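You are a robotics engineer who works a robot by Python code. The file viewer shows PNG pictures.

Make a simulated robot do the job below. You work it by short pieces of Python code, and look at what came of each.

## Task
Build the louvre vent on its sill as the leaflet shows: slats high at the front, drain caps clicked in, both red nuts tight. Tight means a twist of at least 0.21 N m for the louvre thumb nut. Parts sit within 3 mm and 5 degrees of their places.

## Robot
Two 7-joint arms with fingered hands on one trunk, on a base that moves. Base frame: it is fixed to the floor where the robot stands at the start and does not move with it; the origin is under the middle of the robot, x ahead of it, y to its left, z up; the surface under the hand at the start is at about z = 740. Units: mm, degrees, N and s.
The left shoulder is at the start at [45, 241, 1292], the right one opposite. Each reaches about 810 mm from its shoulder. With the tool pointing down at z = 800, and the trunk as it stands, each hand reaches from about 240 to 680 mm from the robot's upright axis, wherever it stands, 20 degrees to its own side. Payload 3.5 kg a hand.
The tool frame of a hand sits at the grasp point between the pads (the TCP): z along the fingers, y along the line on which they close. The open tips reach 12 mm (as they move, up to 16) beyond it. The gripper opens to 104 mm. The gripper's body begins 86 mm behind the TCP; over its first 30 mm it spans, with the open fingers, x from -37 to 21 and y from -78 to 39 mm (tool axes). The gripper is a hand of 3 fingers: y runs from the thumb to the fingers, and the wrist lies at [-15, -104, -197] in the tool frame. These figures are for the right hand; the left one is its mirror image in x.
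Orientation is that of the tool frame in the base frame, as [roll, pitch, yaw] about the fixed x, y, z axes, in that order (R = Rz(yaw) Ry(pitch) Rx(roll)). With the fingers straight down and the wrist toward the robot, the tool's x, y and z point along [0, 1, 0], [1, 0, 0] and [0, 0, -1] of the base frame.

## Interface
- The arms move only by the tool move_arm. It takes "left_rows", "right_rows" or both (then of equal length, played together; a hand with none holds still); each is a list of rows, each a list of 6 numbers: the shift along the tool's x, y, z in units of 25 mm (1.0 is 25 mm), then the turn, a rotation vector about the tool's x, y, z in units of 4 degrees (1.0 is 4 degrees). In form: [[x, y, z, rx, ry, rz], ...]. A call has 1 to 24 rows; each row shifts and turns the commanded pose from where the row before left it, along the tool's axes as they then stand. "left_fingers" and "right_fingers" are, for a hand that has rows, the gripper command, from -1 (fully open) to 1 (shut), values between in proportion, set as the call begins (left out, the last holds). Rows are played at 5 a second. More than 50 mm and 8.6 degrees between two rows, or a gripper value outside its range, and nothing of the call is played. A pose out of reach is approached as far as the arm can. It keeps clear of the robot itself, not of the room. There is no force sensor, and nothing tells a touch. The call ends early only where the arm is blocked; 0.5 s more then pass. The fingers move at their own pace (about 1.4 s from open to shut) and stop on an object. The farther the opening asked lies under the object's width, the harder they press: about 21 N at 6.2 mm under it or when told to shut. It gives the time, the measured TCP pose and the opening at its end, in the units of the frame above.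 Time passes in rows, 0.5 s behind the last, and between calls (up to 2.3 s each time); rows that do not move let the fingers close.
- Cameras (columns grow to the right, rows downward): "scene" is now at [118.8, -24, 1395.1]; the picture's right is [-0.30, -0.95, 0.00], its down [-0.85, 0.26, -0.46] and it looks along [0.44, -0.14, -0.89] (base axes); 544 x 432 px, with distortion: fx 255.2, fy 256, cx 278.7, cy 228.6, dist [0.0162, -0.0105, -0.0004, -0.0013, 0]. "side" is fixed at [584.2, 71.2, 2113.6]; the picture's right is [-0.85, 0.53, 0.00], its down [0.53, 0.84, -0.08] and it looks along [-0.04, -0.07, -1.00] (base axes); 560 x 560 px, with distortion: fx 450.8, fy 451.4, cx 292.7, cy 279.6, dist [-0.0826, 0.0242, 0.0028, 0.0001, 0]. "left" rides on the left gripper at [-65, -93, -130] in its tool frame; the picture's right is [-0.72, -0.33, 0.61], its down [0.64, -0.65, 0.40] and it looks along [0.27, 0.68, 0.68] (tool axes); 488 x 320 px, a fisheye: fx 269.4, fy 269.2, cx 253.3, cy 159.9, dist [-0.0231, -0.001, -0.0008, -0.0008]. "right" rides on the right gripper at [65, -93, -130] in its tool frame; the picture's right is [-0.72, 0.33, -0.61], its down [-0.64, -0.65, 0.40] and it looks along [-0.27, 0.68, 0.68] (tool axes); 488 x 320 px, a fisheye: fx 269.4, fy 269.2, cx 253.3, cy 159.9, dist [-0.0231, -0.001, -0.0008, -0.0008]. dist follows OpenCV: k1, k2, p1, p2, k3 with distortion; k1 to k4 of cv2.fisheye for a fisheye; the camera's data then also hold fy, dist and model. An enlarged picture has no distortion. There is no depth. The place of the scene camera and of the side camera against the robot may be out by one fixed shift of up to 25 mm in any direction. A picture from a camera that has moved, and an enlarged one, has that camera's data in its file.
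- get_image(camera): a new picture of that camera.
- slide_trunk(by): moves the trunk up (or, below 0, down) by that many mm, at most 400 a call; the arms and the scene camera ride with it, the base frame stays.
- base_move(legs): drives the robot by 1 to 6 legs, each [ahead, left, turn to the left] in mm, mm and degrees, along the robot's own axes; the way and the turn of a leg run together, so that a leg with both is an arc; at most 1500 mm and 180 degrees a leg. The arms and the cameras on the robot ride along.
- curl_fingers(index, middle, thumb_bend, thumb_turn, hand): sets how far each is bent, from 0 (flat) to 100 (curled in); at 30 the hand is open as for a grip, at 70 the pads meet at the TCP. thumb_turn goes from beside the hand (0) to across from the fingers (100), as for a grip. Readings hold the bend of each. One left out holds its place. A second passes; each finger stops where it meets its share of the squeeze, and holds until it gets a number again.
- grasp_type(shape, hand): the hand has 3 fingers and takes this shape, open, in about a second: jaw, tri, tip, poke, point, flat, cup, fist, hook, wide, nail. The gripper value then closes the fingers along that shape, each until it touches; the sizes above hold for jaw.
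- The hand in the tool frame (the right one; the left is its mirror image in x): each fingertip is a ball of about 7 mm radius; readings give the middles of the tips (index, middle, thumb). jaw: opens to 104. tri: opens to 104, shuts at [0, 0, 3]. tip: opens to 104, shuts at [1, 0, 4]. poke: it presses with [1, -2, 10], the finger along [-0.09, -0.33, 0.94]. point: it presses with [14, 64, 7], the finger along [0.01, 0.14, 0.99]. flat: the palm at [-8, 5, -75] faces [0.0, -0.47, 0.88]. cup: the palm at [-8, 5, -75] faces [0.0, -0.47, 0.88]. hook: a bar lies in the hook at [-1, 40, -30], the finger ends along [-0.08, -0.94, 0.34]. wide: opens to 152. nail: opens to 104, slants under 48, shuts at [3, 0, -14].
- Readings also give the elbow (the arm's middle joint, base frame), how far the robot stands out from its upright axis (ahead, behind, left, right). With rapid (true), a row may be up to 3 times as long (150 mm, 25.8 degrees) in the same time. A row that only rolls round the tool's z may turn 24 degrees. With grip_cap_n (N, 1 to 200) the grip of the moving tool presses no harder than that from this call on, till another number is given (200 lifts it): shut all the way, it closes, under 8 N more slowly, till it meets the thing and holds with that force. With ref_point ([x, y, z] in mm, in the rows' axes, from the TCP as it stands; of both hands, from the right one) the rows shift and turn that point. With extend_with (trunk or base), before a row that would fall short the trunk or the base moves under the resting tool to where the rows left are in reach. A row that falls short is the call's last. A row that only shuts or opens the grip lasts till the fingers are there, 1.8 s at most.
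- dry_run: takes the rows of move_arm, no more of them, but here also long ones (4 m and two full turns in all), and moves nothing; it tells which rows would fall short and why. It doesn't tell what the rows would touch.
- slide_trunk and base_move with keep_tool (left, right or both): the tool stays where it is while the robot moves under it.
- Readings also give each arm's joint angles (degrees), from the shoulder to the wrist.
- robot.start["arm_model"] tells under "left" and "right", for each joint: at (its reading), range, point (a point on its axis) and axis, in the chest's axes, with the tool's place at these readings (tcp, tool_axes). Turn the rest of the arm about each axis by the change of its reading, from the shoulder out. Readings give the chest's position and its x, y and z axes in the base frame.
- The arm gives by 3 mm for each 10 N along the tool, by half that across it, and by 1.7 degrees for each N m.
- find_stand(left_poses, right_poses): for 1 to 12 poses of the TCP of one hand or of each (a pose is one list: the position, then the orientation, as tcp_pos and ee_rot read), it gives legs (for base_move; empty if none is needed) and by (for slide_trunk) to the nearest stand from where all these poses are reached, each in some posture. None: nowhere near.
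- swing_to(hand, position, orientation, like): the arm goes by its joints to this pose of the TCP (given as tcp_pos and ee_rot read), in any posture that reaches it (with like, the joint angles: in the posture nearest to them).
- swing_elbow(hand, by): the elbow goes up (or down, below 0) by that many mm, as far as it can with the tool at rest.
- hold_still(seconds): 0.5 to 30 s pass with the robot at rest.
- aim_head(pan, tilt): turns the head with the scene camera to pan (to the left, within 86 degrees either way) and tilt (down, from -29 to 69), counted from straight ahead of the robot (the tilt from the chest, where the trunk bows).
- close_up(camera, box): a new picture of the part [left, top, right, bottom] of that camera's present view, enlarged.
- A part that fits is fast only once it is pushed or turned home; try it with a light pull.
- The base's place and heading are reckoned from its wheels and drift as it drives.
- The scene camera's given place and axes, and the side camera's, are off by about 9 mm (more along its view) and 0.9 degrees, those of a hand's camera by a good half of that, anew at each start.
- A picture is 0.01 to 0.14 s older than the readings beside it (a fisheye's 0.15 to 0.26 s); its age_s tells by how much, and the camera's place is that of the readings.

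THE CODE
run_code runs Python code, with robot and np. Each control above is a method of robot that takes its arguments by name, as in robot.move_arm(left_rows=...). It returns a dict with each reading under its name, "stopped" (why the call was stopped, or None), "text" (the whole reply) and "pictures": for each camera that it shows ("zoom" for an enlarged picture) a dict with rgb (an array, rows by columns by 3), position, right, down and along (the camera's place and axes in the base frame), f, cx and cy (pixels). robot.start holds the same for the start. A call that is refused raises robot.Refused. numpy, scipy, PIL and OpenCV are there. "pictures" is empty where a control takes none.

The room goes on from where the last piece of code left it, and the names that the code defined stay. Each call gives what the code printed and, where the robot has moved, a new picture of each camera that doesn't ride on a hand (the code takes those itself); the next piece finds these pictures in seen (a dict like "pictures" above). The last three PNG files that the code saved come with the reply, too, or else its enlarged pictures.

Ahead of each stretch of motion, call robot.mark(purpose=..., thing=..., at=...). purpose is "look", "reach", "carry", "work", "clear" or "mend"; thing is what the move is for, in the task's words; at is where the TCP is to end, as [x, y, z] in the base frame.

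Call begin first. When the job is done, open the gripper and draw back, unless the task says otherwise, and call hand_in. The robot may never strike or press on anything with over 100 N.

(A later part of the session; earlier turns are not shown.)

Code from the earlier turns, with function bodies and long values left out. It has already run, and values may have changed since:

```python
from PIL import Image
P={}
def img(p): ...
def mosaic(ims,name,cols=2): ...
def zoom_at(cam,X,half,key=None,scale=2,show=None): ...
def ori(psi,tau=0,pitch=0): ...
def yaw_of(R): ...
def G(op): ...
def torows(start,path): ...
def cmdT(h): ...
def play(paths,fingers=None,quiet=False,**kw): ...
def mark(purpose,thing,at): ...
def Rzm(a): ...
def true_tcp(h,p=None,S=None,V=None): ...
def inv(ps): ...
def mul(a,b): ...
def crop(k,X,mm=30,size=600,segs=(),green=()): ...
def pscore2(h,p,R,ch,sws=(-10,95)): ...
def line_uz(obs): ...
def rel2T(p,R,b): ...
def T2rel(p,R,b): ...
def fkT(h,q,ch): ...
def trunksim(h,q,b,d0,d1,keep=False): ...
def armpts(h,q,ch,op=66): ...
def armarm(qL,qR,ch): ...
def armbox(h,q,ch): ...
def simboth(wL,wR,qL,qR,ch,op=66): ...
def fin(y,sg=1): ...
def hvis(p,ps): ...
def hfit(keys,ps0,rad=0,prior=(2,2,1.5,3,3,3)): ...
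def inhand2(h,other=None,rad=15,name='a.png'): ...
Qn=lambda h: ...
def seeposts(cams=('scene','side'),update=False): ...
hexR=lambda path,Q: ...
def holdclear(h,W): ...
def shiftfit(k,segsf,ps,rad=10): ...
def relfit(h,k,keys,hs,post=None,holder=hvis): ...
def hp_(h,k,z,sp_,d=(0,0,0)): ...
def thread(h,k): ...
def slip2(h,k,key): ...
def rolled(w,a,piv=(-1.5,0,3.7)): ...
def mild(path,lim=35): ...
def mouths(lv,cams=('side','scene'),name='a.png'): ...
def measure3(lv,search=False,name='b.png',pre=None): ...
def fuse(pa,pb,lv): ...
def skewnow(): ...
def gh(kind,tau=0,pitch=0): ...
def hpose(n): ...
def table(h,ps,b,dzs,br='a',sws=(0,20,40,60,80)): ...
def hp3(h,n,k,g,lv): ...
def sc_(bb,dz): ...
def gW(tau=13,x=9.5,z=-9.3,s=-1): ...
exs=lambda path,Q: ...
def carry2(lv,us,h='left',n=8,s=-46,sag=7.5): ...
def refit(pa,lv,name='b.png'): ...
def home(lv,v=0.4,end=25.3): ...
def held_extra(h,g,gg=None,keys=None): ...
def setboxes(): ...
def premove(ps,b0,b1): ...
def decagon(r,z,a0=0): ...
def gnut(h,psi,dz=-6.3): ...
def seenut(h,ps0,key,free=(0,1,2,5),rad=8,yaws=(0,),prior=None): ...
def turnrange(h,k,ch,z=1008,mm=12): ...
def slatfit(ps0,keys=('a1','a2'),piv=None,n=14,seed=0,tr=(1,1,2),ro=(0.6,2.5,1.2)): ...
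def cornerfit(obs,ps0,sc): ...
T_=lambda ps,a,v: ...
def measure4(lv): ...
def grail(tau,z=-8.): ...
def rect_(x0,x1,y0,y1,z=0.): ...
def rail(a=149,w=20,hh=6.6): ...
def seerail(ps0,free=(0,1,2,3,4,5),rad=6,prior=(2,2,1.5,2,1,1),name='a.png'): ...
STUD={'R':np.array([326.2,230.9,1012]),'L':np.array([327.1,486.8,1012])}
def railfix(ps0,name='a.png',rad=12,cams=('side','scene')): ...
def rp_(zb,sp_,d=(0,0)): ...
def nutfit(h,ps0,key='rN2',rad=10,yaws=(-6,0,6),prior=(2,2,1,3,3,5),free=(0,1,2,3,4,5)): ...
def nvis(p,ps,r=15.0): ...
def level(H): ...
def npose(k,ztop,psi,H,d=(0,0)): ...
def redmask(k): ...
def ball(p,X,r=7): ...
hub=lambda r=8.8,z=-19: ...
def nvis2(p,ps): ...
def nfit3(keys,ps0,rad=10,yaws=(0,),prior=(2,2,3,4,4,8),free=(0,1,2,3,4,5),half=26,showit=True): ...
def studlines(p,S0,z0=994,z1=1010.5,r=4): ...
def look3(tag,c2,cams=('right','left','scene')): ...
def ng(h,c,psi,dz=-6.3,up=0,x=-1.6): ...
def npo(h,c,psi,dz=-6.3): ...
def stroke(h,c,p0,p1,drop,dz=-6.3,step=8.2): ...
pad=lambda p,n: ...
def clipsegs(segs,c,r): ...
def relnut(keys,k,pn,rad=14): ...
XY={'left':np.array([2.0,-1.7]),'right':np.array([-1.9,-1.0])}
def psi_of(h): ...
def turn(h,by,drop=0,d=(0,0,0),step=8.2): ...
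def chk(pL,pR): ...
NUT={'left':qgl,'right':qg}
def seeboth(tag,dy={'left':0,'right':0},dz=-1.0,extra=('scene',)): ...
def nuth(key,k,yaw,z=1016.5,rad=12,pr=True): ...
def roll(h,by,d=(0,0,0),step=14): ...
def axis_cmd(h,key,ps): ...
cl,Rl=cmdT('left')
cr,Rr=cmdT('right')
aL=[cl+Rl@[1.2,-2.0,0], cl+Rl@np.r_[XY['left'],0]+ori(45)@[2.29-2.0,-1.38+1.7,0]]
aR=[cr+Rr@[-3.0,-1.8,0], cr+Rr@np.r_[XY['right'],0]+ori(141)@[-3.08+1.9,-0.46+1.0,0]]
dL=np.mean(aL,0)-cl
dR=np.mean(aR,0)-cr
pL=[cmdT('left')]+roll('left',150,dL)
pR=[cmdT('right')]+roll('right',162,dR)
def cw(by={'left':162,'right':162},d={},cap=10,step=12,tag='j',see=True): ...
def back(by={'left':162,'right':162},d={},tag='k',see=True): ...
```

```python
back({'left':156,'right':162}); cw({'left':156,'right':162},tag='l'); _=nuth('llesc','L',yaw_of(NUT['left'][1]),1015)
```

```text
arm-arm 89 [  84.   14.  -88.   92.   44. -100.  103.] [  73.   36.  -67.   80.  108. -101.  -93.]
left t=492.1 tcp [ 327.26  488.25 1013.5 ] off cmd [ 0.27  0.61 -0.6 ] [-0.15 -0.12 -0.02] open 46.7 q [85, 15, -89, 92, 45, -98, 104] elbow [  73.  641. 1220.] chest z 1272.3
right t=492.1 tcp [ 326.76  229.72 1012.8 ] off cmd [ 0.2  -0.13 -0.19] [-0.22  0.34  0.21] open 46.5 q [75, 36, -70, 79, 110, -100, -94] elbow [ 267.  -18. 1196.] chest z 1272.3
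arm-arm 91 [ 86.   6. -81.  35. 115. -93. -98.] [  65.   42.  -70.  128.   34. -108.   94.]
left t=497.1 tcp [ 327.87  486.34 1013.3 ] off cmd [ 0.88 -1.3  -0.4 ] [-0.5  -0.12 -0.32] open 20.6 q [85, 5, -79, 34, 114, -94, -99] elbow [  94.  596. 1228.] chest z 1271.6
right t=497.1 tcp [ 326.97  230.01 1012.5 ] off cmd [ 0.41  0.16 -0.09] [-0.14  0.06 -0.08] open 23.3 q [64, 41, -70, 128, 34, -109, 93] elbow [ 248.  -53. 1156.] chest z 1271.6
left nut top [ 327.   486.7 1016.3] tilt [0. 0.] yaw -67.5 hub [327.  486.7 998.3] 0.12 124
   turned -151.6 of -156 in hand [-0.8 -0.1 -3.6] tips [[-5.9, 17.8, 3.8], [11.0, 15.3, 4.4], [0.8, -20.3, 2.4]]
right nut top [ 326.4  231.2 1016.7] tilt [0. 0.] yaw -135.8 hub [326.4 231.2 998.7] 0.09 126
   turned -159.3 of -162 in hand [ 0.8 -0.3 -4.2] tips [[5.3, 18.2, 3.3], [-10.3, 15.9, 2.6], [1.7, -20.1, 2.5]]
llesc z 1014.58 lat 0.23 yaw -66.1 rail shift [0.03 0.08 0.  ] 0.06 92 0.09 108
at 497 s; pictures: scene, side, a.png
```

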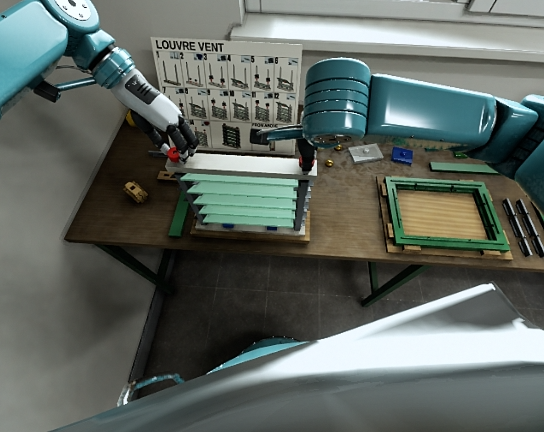

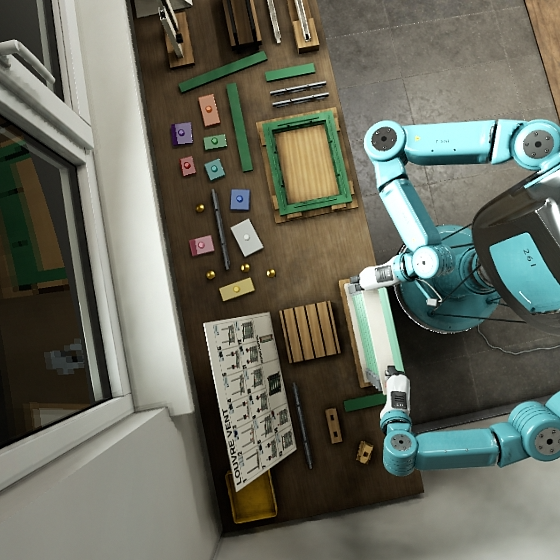

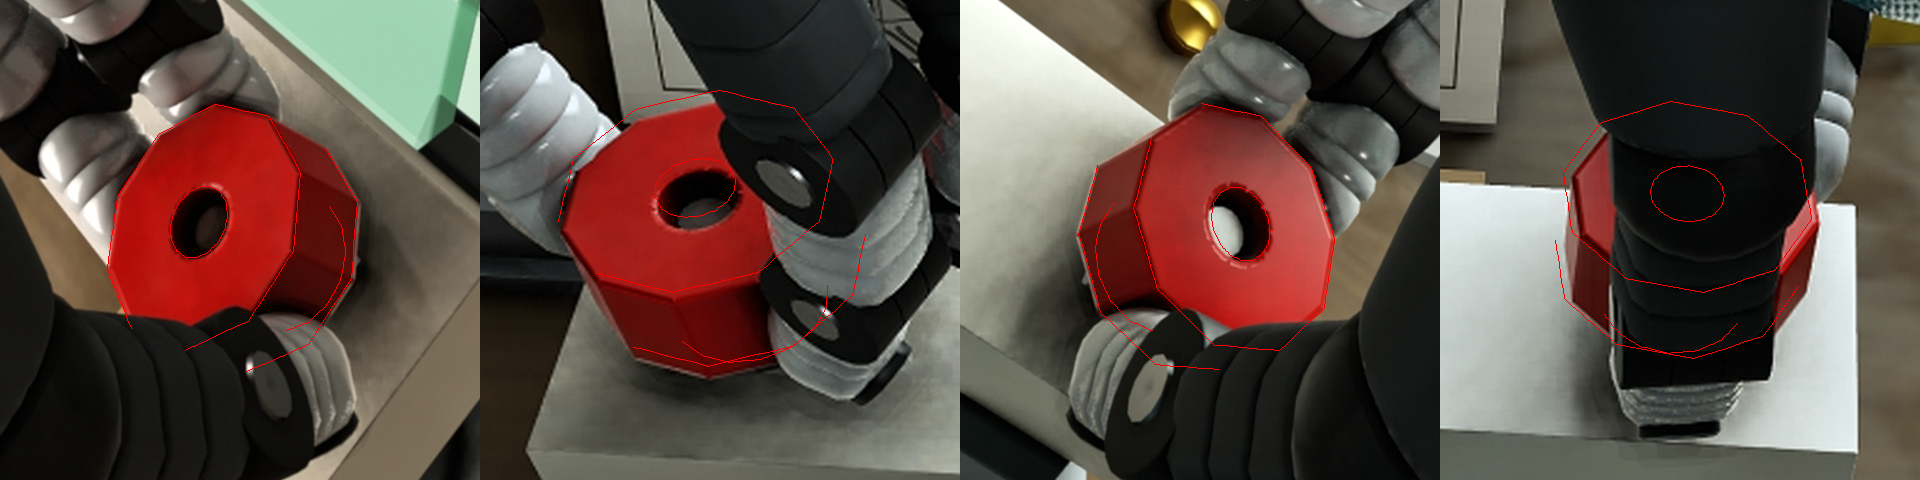

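```python
back({'left':156,'right':162}); cw({'left':156,'right':162},tag='m'); _=nuth('mlesc','L',yaw_of(NUT['left'][1]),1014.4)
```

```text
arm-arm 89 [ 86.  14. -90.  92.  46. -98. 104.] [  75.   36.  -69.   80.  110. -100.  -94.]
left t=501.3 tcp [ 326.02  487.57 1012.4 ] off cmd [-0.97 -0.07 -1.15] [-0.25  0.23 -0.12] open 46.3 q [88, 15, -92, 92, 48, -97, 106] elbow [  73.  638. 1231.] chest z 1271.3
right t=501.3 tcp [ 327.08  230.27 1012.5 ] off cmd [0.52 0.42 0.06] [-0.07  0.18 -0.18] open 44.6 q [76, 36, -71, 79, 111, -99, -94] elbow [ 270.  -22. 1195.] chest z 1271.3
arm-arm 91 [ 86.   6. -83.  36. 117. -92. -98.] [  66.   42.  -71.  128.   35. -108.   94.]
left t=505.7 tcp [ 327.47  485.98 1011.5 ] off cmd [ 0.48 -1.66 -1.65] [-0.47 -0.34 -0.12] open 22.6 q [85, 6, -80, 36, 115, -93, -98] elbow [  94.  597. 1226.] chest z 1270.9
right t=505.7 tcp [ 326.76  229.72 1011.4 ] off cmd [ 0.2  -0.13 -0.64] [-0.04  0.05  0.02] open 22.1 q [65, 42, -70, 128, 34, -108, 94] elbow [ 248.  -54. 1159.] chest z 1270.9
left nut top [ 326.5  486.2 1014.6] tilt [0. 0.] yaw 141.3 hub [326.5 486.2 996.6] 0.12 127
   turned -151.2 of -156 in hand [-1.   0.1 -4.1] tips [[-5.3, 19.3, 3.8], [11.5, 15.1, 4.0], [-0.2, -20.5, 2.6]]
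right nut top [ 326.3  230.2 1015.7] tilt [0. 0.] yaw 72.0 hub [326.3 230.2 997.7] 0.07 124
   turned -152.2 of -162 in hand [-0.  -1.1 -4. ] tips [[6.7, 16.7, 4.7], [-11.2, 15.7, 3.6], [-1.8, -20.4, 2.8]]
mlesc z 1014.0 lat 0.22 yaw 141.8 rail shift [-0.11  0.08  0.  ] 0.06 87 0.1 120
at 506 s; pictures: scene, side, a.png
```

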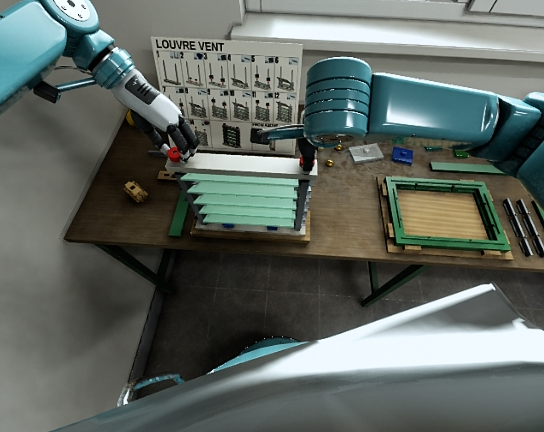

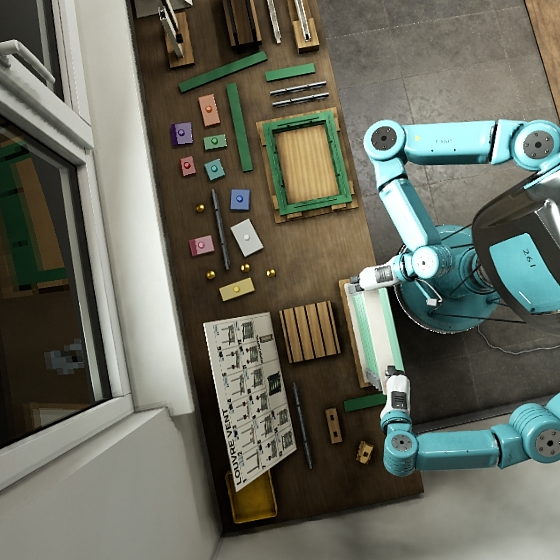

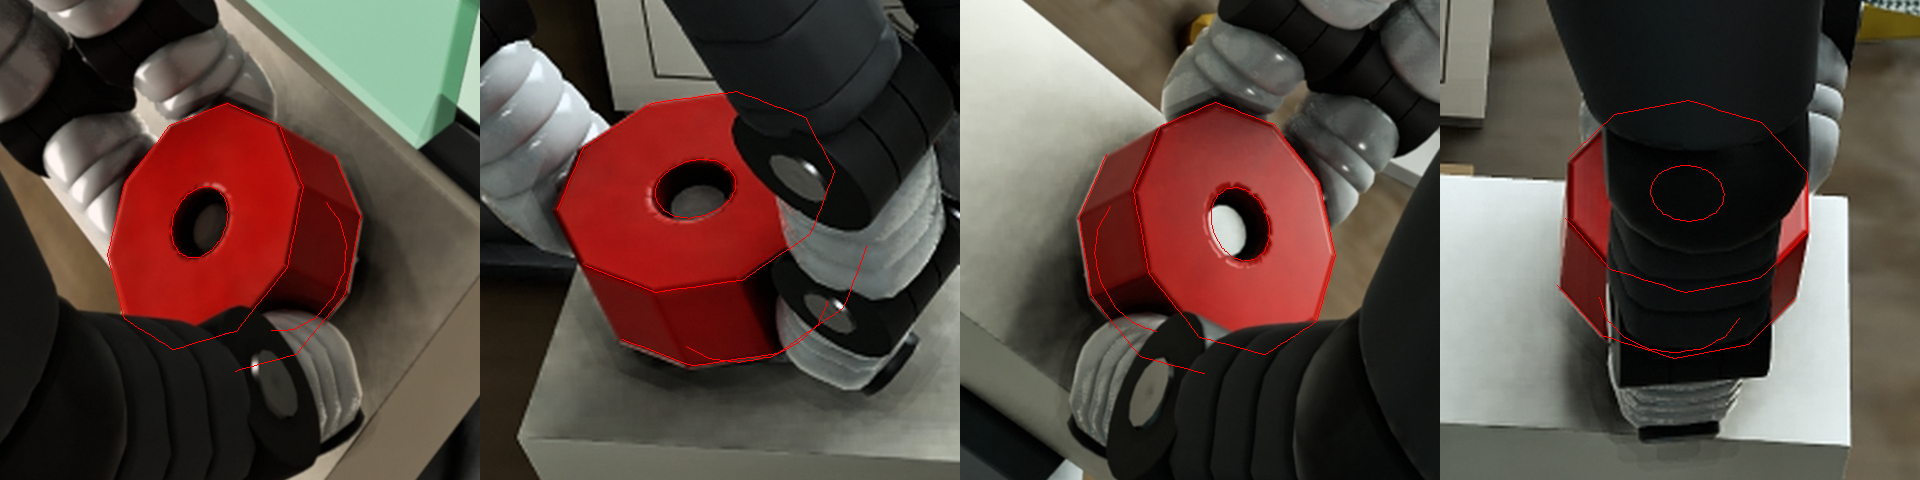

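```python
back({'left':156,'right':162}); cw({'left':156,'right':162},tag='n'); _=nuth('nlesc','L',yaw_of(NUT['left'][1]),1013.6)
```

```text
arm-arm 89 [ 87.  14. -92.  92.  47. -97. 105.] [ 75.  37. -70.  80. 111. -99. -94.]
left t=509.8 tcp [ 327.54  487.5  1010.9 ] off cmd [ 0.55 -0.14 -2.1 ] [-0.15 -0.12  0.08] open 44.4 q [91, 14, -96, 92, 51, -94, 108] elbow [  75.  638. 1249.] chest z 1271.3
right t=509.8 tcp [ 326.56  229.96 1011.3 ] off cmd [-0.    0.12 -0.59] [0.2  0.61 0.22] open 44.9 q [77, 37, -73, 79, 112, -98, -95] elbow [ 269.  -24. 1201.] chest z 1271.3
arm-arm 91 [ 87.   6. -85.  35. 119. -92. -99.] [  68.   43.  -73.  128.   36. -107.   96.]
left t=514.0 tcp [ 327.5   487.06 1011.5 ] off cmd [ 0.51 -0.58 -1.1 ] [-0.47 -0.02 -0.42] open 19.2 q [86, 6, -82, 35, 116, -93, -99] elbow [  94.  598. 1227.] chest z 1271.2
right t=514.0 tcp [ 327.35  229.83 1010.2 ] off cmd [ 0.79 -0.01 -1.29] [ 0.36  0.03 -0.28] open 19.9 q [67, 42, -72, 128, 35, -107, 95] elbow [ 249.  -54. 1164.] chest z 1271.2
left nut top [ 327.   487.1 1014.5] tilt [0. 0.] yaw -6.5 hub [327.  487.1 996.5] 0.12 117
   turned -147.9 of -156 in hand [-0.9 -0.1 -3.7] tips [[-5.6, 17.6, 4.0], [11.7, 14.0, 4.6], [0.6, -20.1, 3.0]]
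right nut top [ 326.6  231.4 1015.2] tilt [0. 0.] yaw -86.7 hub [326.6 231.4 997.2] 0.08 128
   turned -158.6 of -162 in hand [ 1.1 -0.2 -4.2] tips [[5.9, 17.9, 3.5], [-11.1, 14.8, 4.3], [0.1, -19.2, 4.4]]
nlesc z 1013.49 lat 0.28 yaw -6.2 rail shift [0.08 0.12 0.  ] 0.06 89 0.12 126
at 514 s; pictures: scene, side, a.png
```

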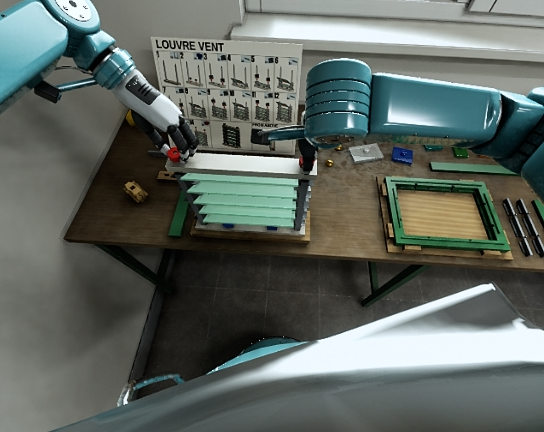

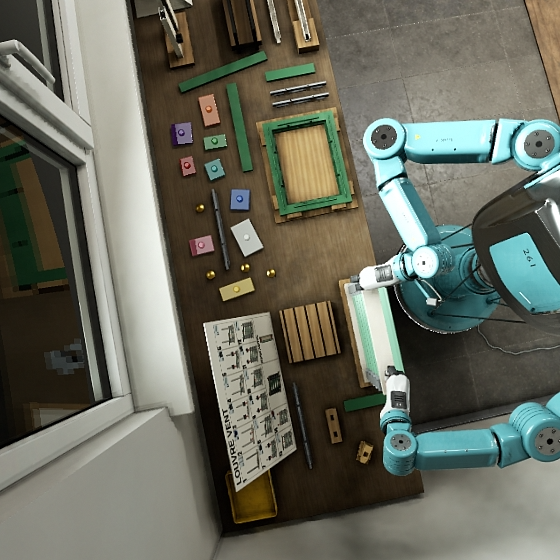

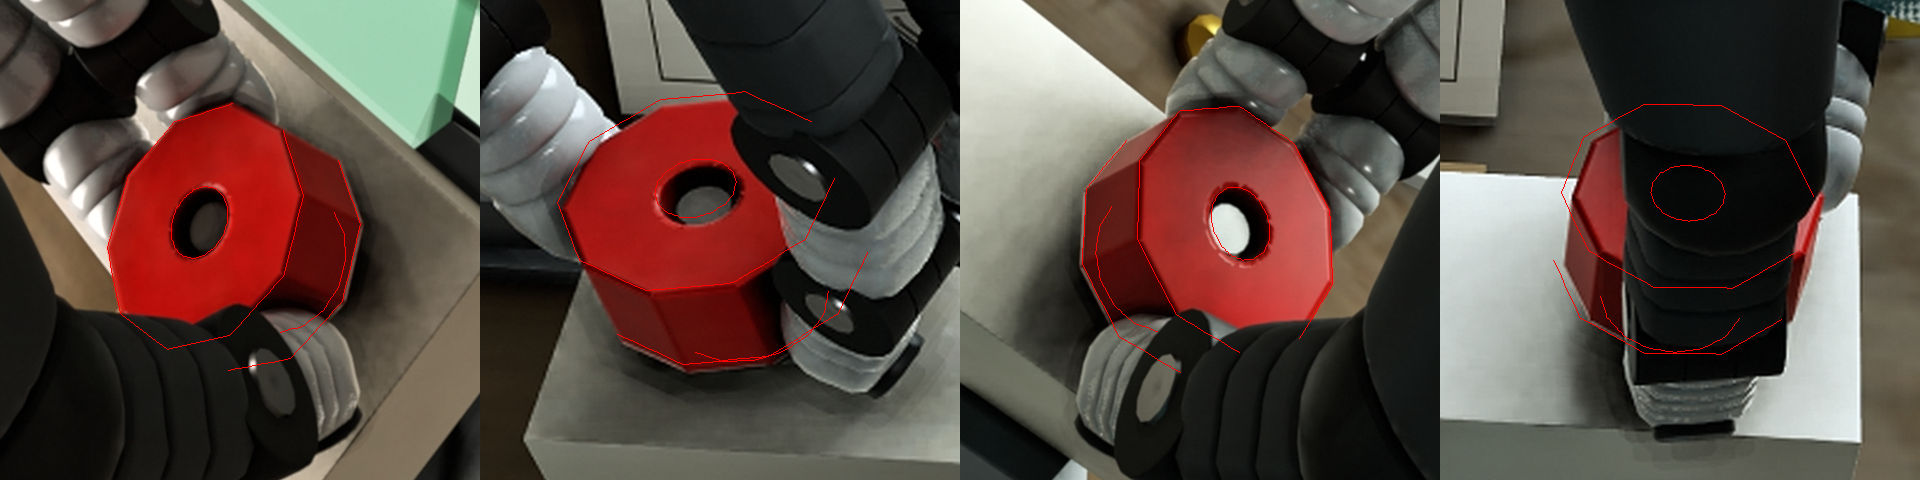

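```python
Z0={'left':(0,0,0),'right':(0,0,0)}
def cw(by={'left':162,'right':162},d={},cap=10,step=12,tag='j',see=True,wait=2):
    paths={h:[cmdT(h)]*wait+roll(h,-by[h],d.get(h,(0,0,-0.4)),step) for h in by}
    chk(paths.get('left',[cmdT('left')]),paths.get('right',[cmdT('right')]))
    mark('work','red nut',list(paths.values())[0][-1][0])
    play({h:p+[p[-1]] for h,p in paths.items()},{h:1.0 for h in by},grip_cap_n=cap)
    if see: seeboth(tag,{h:-by[h] for h in by},-0.5)
back({'left':156,'right':162},Z0); cw({'left':156,'right':162},{'left':(0,0,-0.2),'right':(0,0,-0.2)},tag='o'); _=nuth('olesc','L',yaw_of(NUT['left'][1]),1013)
```

```text
arm-arm 89 [ 89.  14. -95.  92.  50. -95. 107.] [ 77.  37. -73.  80. 112. -98. -94.]
left t=518.1 tcp [ 327.24  487.17 1010.6 ] off cmd [ 0.25 -0.47 -2.  ] [-0.17  0.16  0.08] open 46.4 q [93, 14, -100, 92, 53, -92, 110] elbow [  75.  636. 1258.] chest z 1271.3
right t=518.1 tcp [ 327.69  230.07 1010.6 ] off cmd [ 1.13  0.22 -0.89] [0.17 0.51 0.12] open 46.1 q [78, 37, -75, 79, 114, -97, -95] elbow [ 273.  -22. 1205.] chest z 1271.3
arm-arm 91 [ 88.   6. -87.  35. 121. -91. -99.] [  70.   43.  -76.  128.   37. -106.   97.]
left t=523.4 tcp [ 326.41  485.69 1010.1 ] off cmd [-0.58 -1.95 -2.3 ] [-0.16 -0.01 -0.32] open 21.4 q [87, 6, -84, 35, 118, -92, -99] elbow [  94.  598. 1232.] chest z 1272.4
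right t=523.4 tcp [ 327.08  230.27 1011.1 ] off cmd [ 0.52  0.42 -0.19] [ 0.16  0.04 -0.18] open 25.1 q [68, 42, -74, 128, 36, -106, 96] elbow [ 251.  -57. 1167.] chest z 1272.4
left nut top [ 326.3  485.7 1013.2] tilt [0. 0.] yaw -156.2 hub [326.3 485.7 995.2] 0.13 116
   turned -149.7 of -156 in hand [-0.4  0.7 -3.1] tips [[-6.2, 17.4, 4.2], [10.3, 14.0, 3.9], [-0.1, -19.5, 2.5]]
right nut top [ 326.5  230.3 1015.5] tilt [0. 0.] yaw 114.6 hub [326.5 230.3 997.5] 0.09 140
   turned -158.7 of -162 in hand [ 0.1 -1.2 -4.1] tips [[6.8, 16.5, 4.2], [-10.8, 15.8, 3.6], [0.4, -20.4, 1.7]]
olesc z 1012.93 lat 0.35 yaw -156.3 rail shift [-0.39  0.    0.  ] 0.07 90 0.13 138
at 523 s; pictures: scene, side, a.png
```

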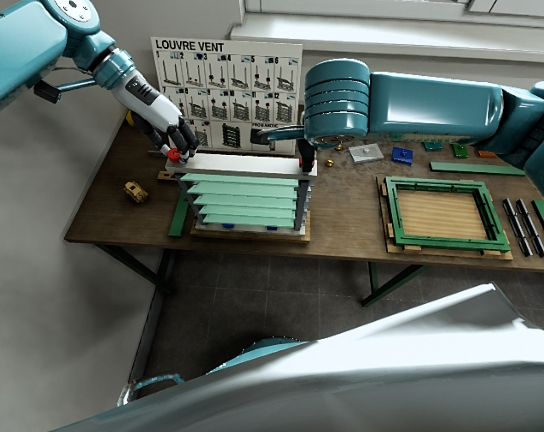

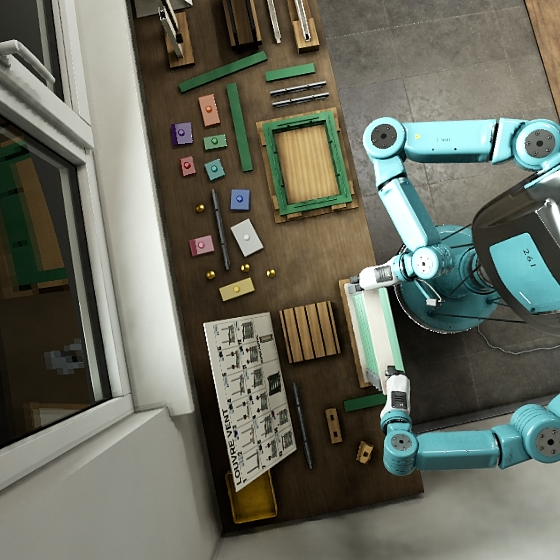

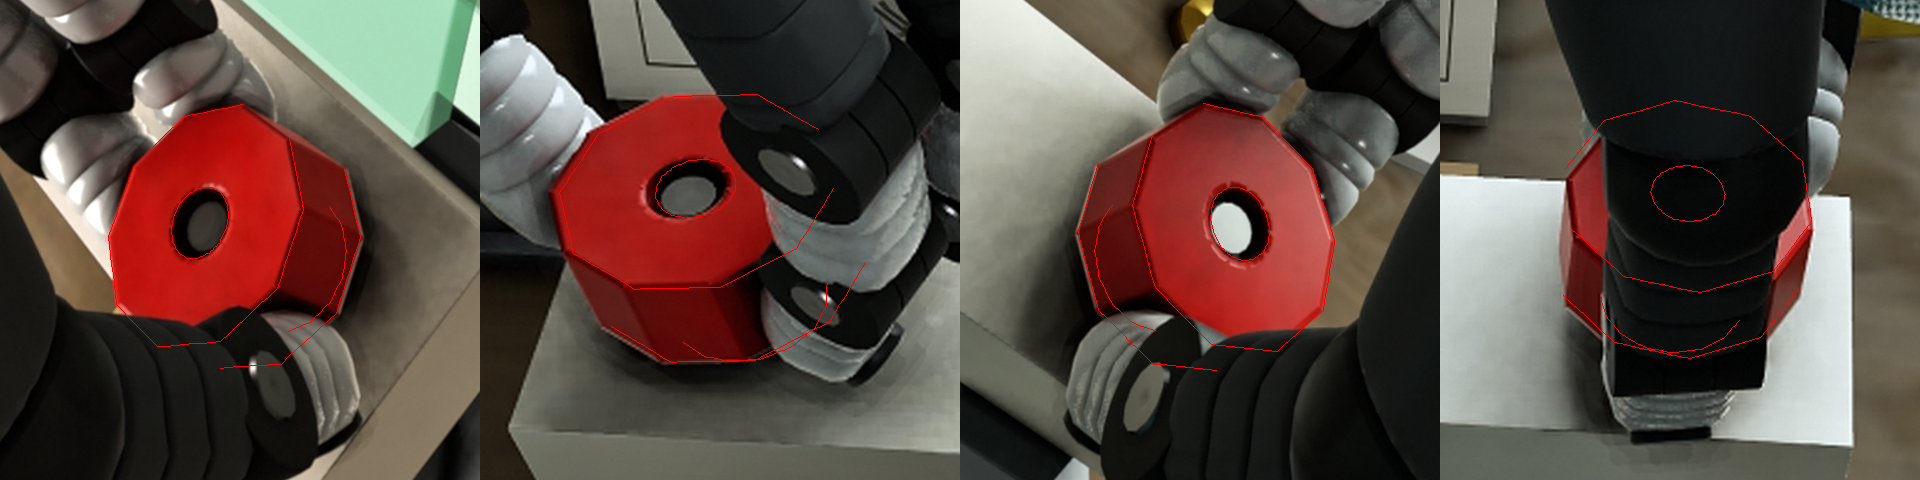

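```python
back({'left':156,'right':162},Z0); cw({'left':156,'right':162},{'left':(0,0,-0.2),'right':(0,0,-0.3)},tag='p'); _=nuth('plesc','L',yaw_of(NUT['left'][1]),1012.5)
```

```text
arm-arm 89 [ 92.  14. -98.  92.  52. -93. 109.] [ 78.  37. -75.  80. 113. -97. -95.]
left t=527.4 tcp [ 327.51  488.45 1010.6 ] off cmd [ 0.52  0.81 -1.8 ] [-0.01 -0.11  0.18] open 45.7 q [93, 14, -100, 92, 53, -92, 110] elbow [  81.  634. 1257.] chest z 1271.2
right t=527.4 tcp [ 326.88  229.66 1011.5 ] off cmd [ 0.33 -0.19  0.21] [0.22 0.38 0.32] open 45.9 q [78, 37, -75, 79, 114, -97, -96] elbow [ 272.  -23. 1203.] chest z 1271.2
arm-arm 91 [ 88.   6. -87.  36. 121. -91. -99.] [  70.   43.  -76.  128.   37. -106.   97.]
left t=532.5 tcp [ 329.26  486.33 1012.  ] off cmd [ 2.27 -1.31 -0.2 ] [-0.34 -0.27  0.08] open 21.0 q [87, 6, -86, 35, 120, -91, -99] elbow [  94.  596. 1232.] chest z 1272.2
right t=532.5 tcp [ 327.21  229.35 1011.3 ] off cmd [ 0.65 -0.49  0.31] [ 0.25 -0.06 -0.28] open 19.8 q [70, 43, -77, 128, 37, -106, 98] elbow [ 254.  -59. 1178.] chest z 1272.2
left nut top [ 327.3  486.8 1014.4] tilt [0. 0.] yaw 45.6 hub [327.3 486.8 996.4] 0.11 120
   turned -158.2 of -156 in hand [-0.9  0.3 -3.3] tips [[-6.2, 18.1, 4.2], [10.2, 15.0, 5.1], [0.5, -19.0, 2.9]]
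right nut top [ 327.2  230.5 1015. ] tilt [0. 0.] yaw -46.0 hub [327.2 230.5 997. ] 0.08 147
   turned -160.6 of -162 in hand [ 0.7 -0.5 -3.3] tips [[5.9, 17.1, 4.1], [-10.7, 14.8, 3.8], [-0.3, -20.5, 3.5]]
plesc z 1012.3 lat 0.22 yaw 47.8 rail shift [-0.09  0.18  0.  ] 0.07 92 0.14 130
at 533 s; pictures: scene, side, a.png
```

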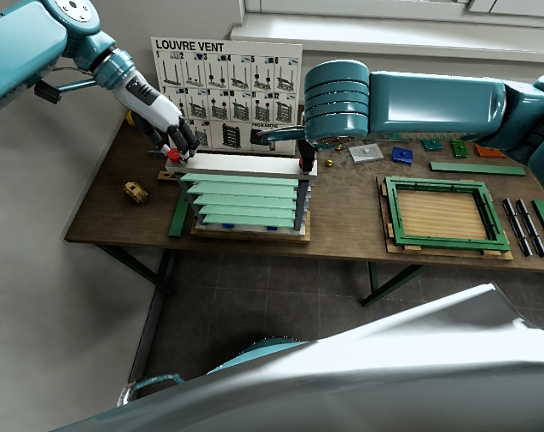

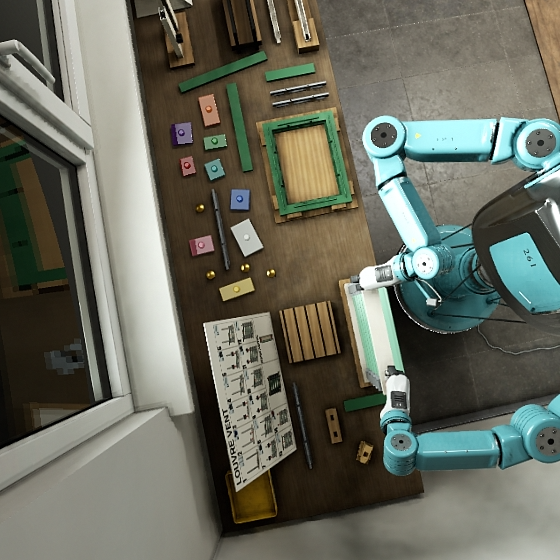

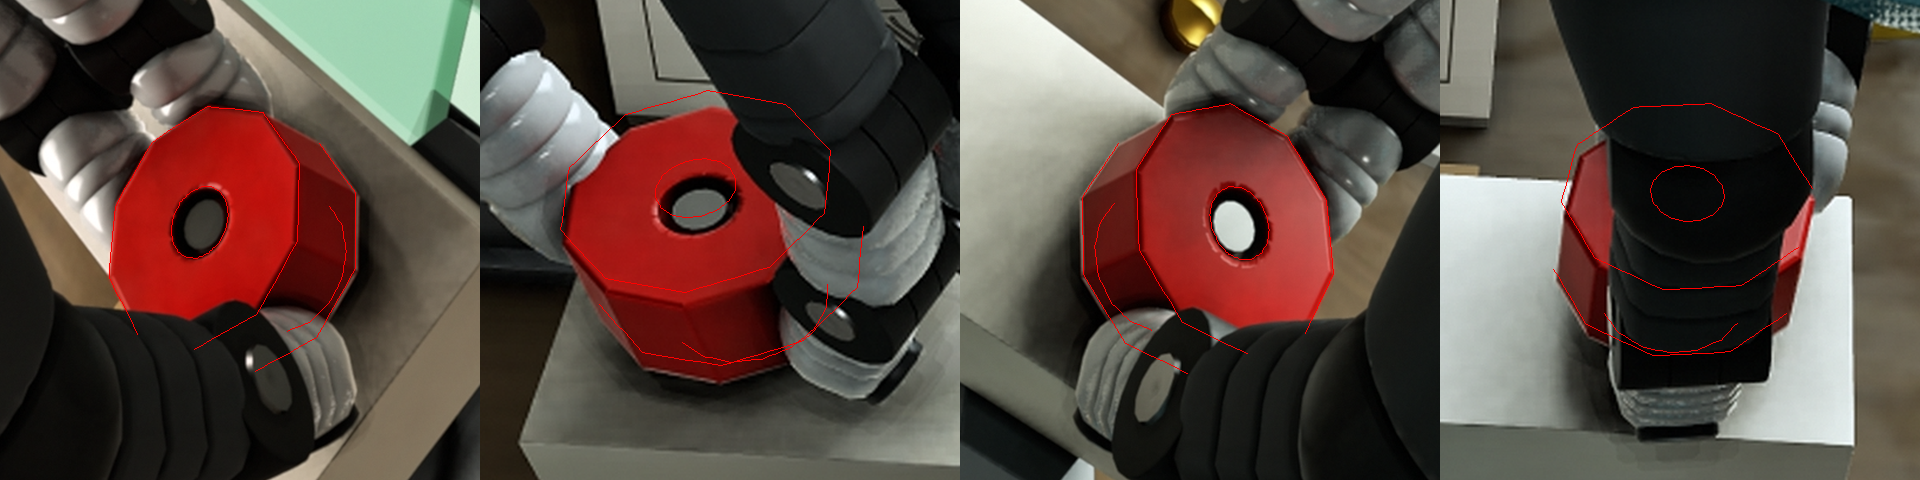

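```python
back({'left':156,'right':162},Z0); cw({'left':66,'right':66},{'left':(0,0,0),'right':(0,0,-0.2)},tag='q',step=10)
```

```text
arm-arm 89 [  95.   13. -102.   92.   55.  -91.  111.] [ 79.  37. -77.  80. 114. -95. -95.]
left t=536.6 tcp [ 326.67  488.67 1011.1 ] off cmd [-0.32  1.03 -1.1 ] [-0.17  0.16 -0.12] open 47.1 q [94, 14, -100, 92, 54, -91, 110] elbow [  79.  638. 1262.] chest z 1271.8
right t=536.6 tcp [ 326.76  229.72 1011.1 ] off cmd [ 0.2  -0.13  0.11] [0.2  0.61 0.22] open 44.6 q [79, 37, -77, 79, 115, -96, -96] elbow [ 274.  -22. 1208.] chest z 1271.8
arm-arm 91 [  97.   31. -104.   98.   66.  -46.   41.] [ 76.  59. -78. 110.  95. -55. -27.]
left t=539.9 tcp [ 327.21  487.81 1011.4 ] off cmd [ 0.22  0.17 -0.8 ] [ 0.07 -0.29 -0.42] open 21.7 q [97, 31, -105, 98, 66, -45, 41] elbow [  23.  705. 1277.] chest z 1272.9
right t=539.9 tcp [ 326.89  231.05 1010.7 ] off cmd [ 0.34  1.21 -0.09] [ 0.24  0.27 -0.09] open 20.1 q [76, 58, -79, 110, 96, -55, -28] elbow [ 230. -127. 1220.] chest z 1272.9
left nut top [ 327.1  486.2 1013.1] tilt [0. 0.] yaw -16.6 hub [327.1 486.2 995.1] 0.11 155
   turned -62.2 of -66 in hand [-1.3  0.5 -2.4] tips [[-7.1, 18.2, 4.2], [11.4, 14.0, 4.5], [0.1, -19.6, 3.2]]
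right nut top [ 327.6  231.  1014.3] tilt [0. 0.] yaw -109.2 hub [327.6 231.  996.3] 0.13 126
   turned -63.2 of -66 in hand [-1.  -0.5 -3.5] tips [[6.8, 15.4, 5.6], [-12.0, 15.3, 3.2], [0.2, -19.8, 3.1]]
at 540 s; pictures: scene, side, a.png
```

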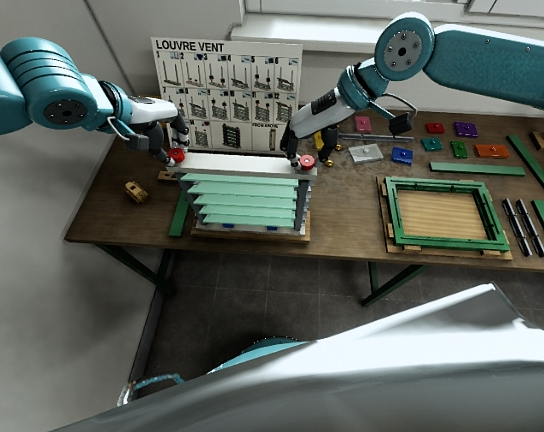

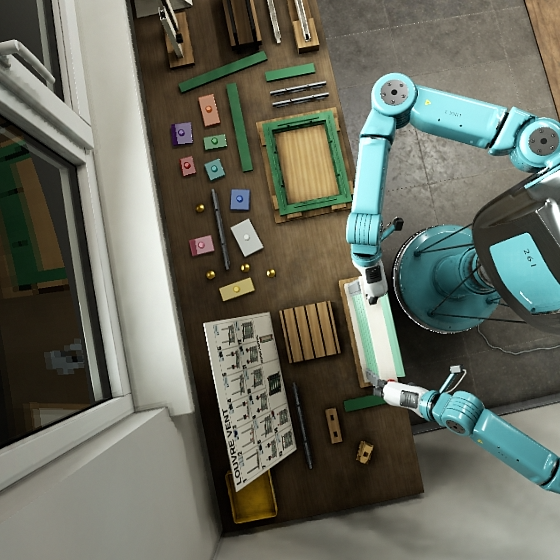

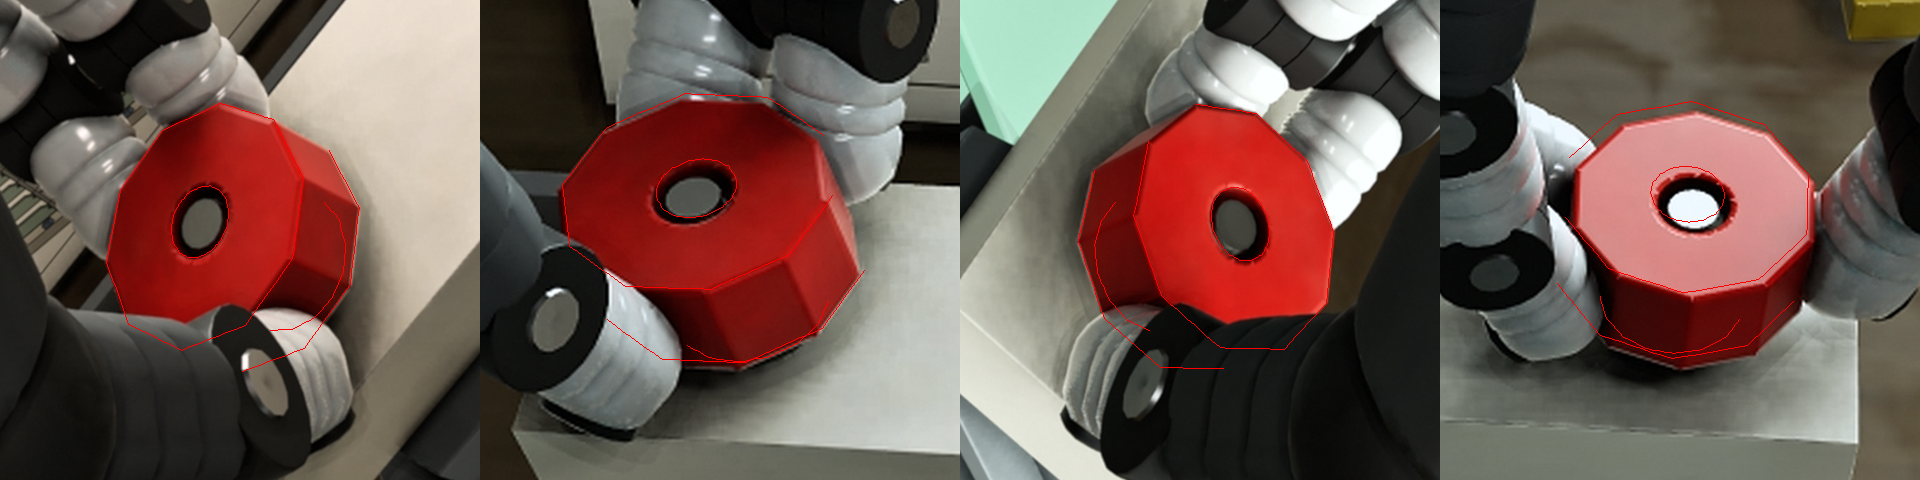

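```python
_=nuth('qlesc','L',yaw_of(NUT['left'][1]),1012.2); _=nuth('qrisc','R',yaw_of(NUT['right'][1]),1013.4)
def more(by,tag,step=10,cap=None,d={}):
    paths={h:roll(h,-by[h],d.get(h,(0,0,0)),step) if by[h]>17 else [(cmdT(h)[0],cmdT(h)[1]@Rzm(by[h]*x)) for x in (0.33,0.67,1)] for h in by}
    mark('work','red nut',list(paths.values())[0][-1][0]); kw={} if cap is None else {'grip_cap_n':cap}
    play({h:p+[p[-1]] for h,p in paths.items()},**kw); seeboth(tag,{h:-by[h] for h in by},-0.2)
more({'left':90,'right':96},'r'); _=nuth('rlesc','L',yaw_of(NUT['left'][1]),1012)
```

```text
qlesc z 1013.33 lat 2.5 yaw -15.7 rail shift [ 0.23 -2.58  0.  ] 0.06 86 0.12 133
qrisc z 1013.1 lat 0.1 yaw -108.0 rail shift [ 0.83 -0.8   0.  ] 0.14 82 0.15 122
left t=542.3 tcp [ 327.5  486.2 1011.8] off cmd [ 0.51 -1.44 -0.4 ] [-0.32  0.14 -0.12] open 22.0 q [87, 6, -85, 35, 119, -92, -99] elbow [  93.  592. 1228.] chest z 1271.8
right t=542.3 tcp [ 327.4   231.13 1009.9 ] off cmd [ 0.84  1.29 -0.89] [ 0.15 -0.16 -0.49] open 19.1 q [73, 43, -79, 128, 38, -105, 99] elbow [ 257.  -56. 1183.] chest z 1271.8
left nut top [ 326.8  486.9 1013.5] tilt [0. 0.] yaw -102.9 hub [326.8 486.9 995.5] 0.12 119
   turned -86.3 of -90 in hand [-1.1  0.5 -2.6] tips [[-7.1, 18.2, 4.2], [11.4, 14.6, 4.1], [-0.3, -19.0, 2.0]]
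right nut top [ 326.7  230.4 1013. ] tilt [0. 0.] yaw 155.6 hub [326.7 230.4 995. ] 0.11 122
   turned -95.2 of -96 in hand [-0.7 -0.7 -2.9] tips [[7.1, 16.6, 4.1], [-11.0, 15.9, 4.1], [1.2, -21.2, 3.2]]
rlesc z 1012.0 lat 0.16 yaw -97.3 rail shift [-0.34  0.07  0.  ] 0.11 92 0.12 128
at 542 s; pictures: scene, side, a.png
```

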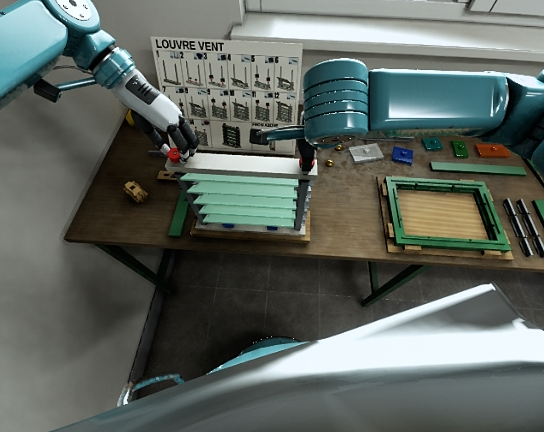

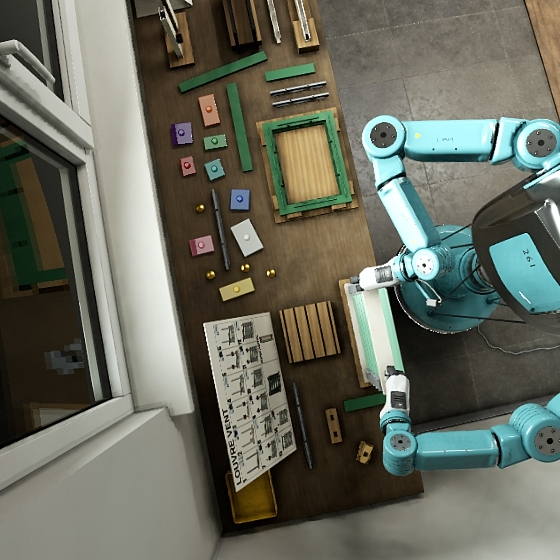

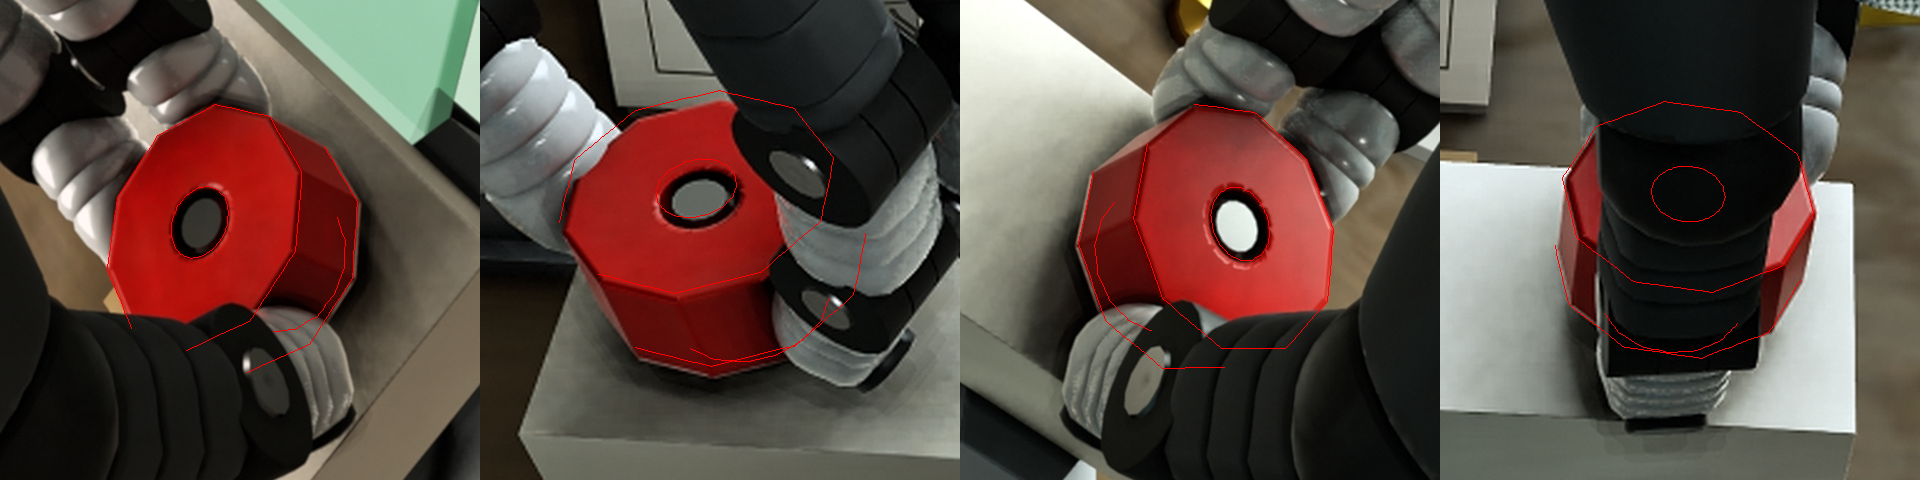

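```python
zoom_at('left',STUD['R']-[0,0,10],30,'s1',2); zoom_at('right',STUD['L']-[0,0,10],30,'s2',2); zoom_at('scene',STUD['L']-[0,0,10],16,'s3',2)
def gam(im,g=0.6): return Image.fromarray(((np.array(im).astype(float)/255)**g*255).astype(np.uint8))
mosaic([gam(crop('s1',STUD['R']-[0,0,10],30,640)),gam(img('s2').resize((640,640))),gam(crop('s3',STUD['L']-[0,0,10],26,640),0.45)],'a.png',3)
```

```text
at 542 s; pictures: a.png
```

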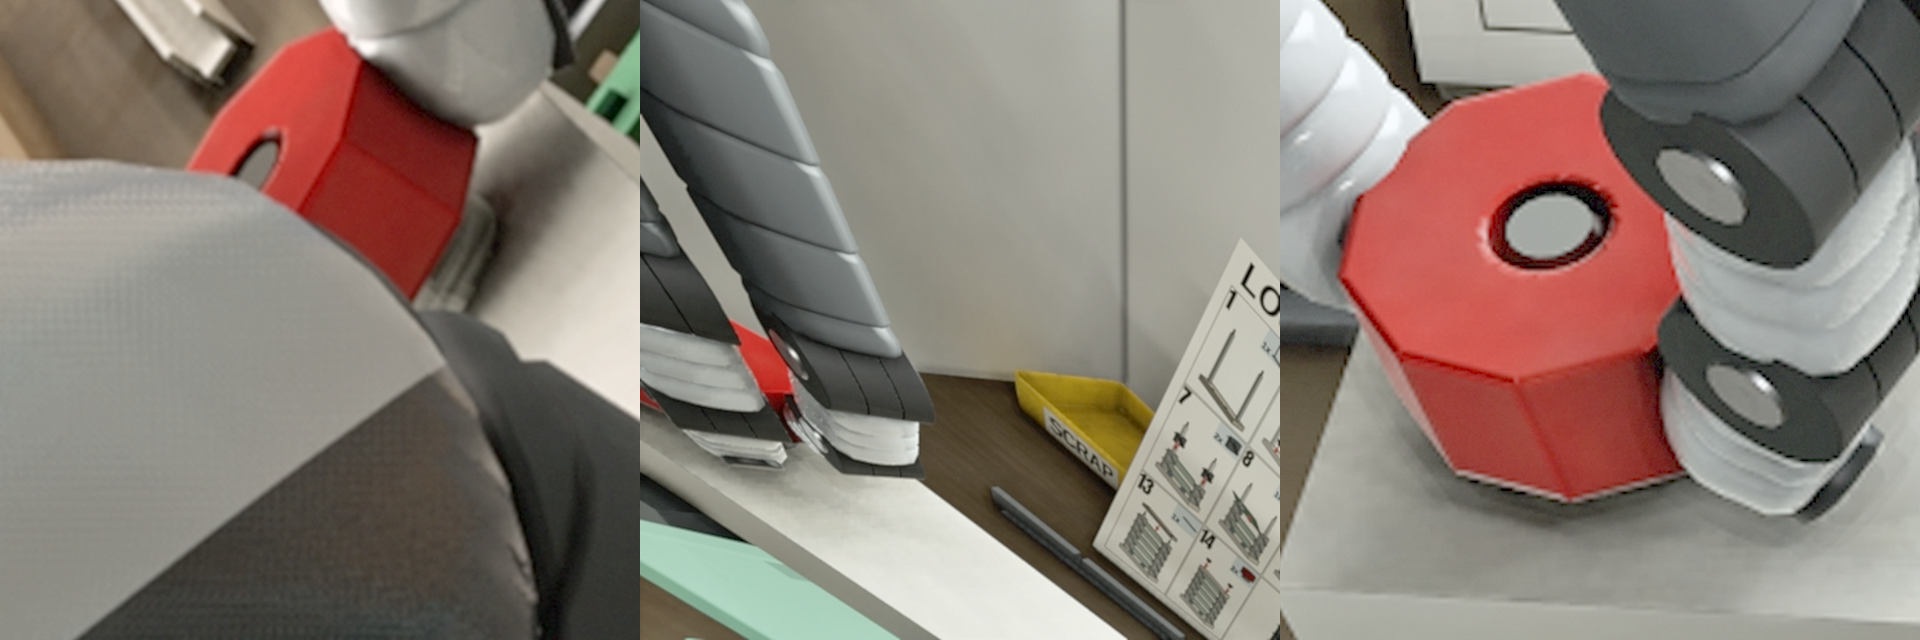

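```python
back({'left':156,'right':162},Z0)
zoom_at('left',STUD['R']-[0,0,10],30,'s1',2); zoom_at('right',STUD['L']-[0,0,10],30,'s2',2); zoom_at('scene',STUD['L']-[0,0,10],16,'s3',2)
mosaic([gam(img('s1').resize((640,640))),gam(img('s2').resize((640,640))),gam(crop('s3',STUD['L']-[0,0,10],26,640),0.45)],'b.png',3)
seeboth('t',{'left':0,'right':0},0)
```

```text
arm-arm 89 [  94.   14. -100.   92.   53.  -92.  110.] [ 81.  38. -79.  80. 116. -94. -96.]
left t=546.4 tcp [ 326.65  486.74 1010.3 ] off cmd [-0.34 -0.9  -1.9 ] [-0.14 -0.26  0.18] open 45.0 q [94, 14, -101, 92, 54, -91, 110] elbow [  78.  635. 1262.] chest z 1271.6
right t=546.4 tcp [ 326.58  230.19 1010.7 ] off cmd [ 0.02  0.34 -0.09] [0.22 0.39 0.42] open 46.3 q [81, 38, -80, 79, 116, -95, -97] elbow [ 271.  -25. 1214.] chest z 1271.6
left nut top [ 325.8  487.5 1011.2] tilt [0. 0.] yaw -103.0 hub [325.8 487.5 993.2] 0.04 141
   turned -0.1 of 0 in hand [ 0.4 -0.1 -0.8] tips [[-6.5, 30.0, 4.2], [11.6, 29.4, 3.7], [-0.2, -29.1, 2.5]]
right nut top [ 326.8  230.7 1013.5] tilt [0. 0.] yaw 157.1 hub [326.8 230.7 995.5] 0.06 170
   turned 1.4 of 0 in hand [-0.7  0.4 -2.5] tips [[6.3, 30.4, 4.1], [-10.2, 29.3, 3.7], [-0.7, -30.6, 3.4]]
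at 546 s; pictures: scene, side, b.png, a.png
```

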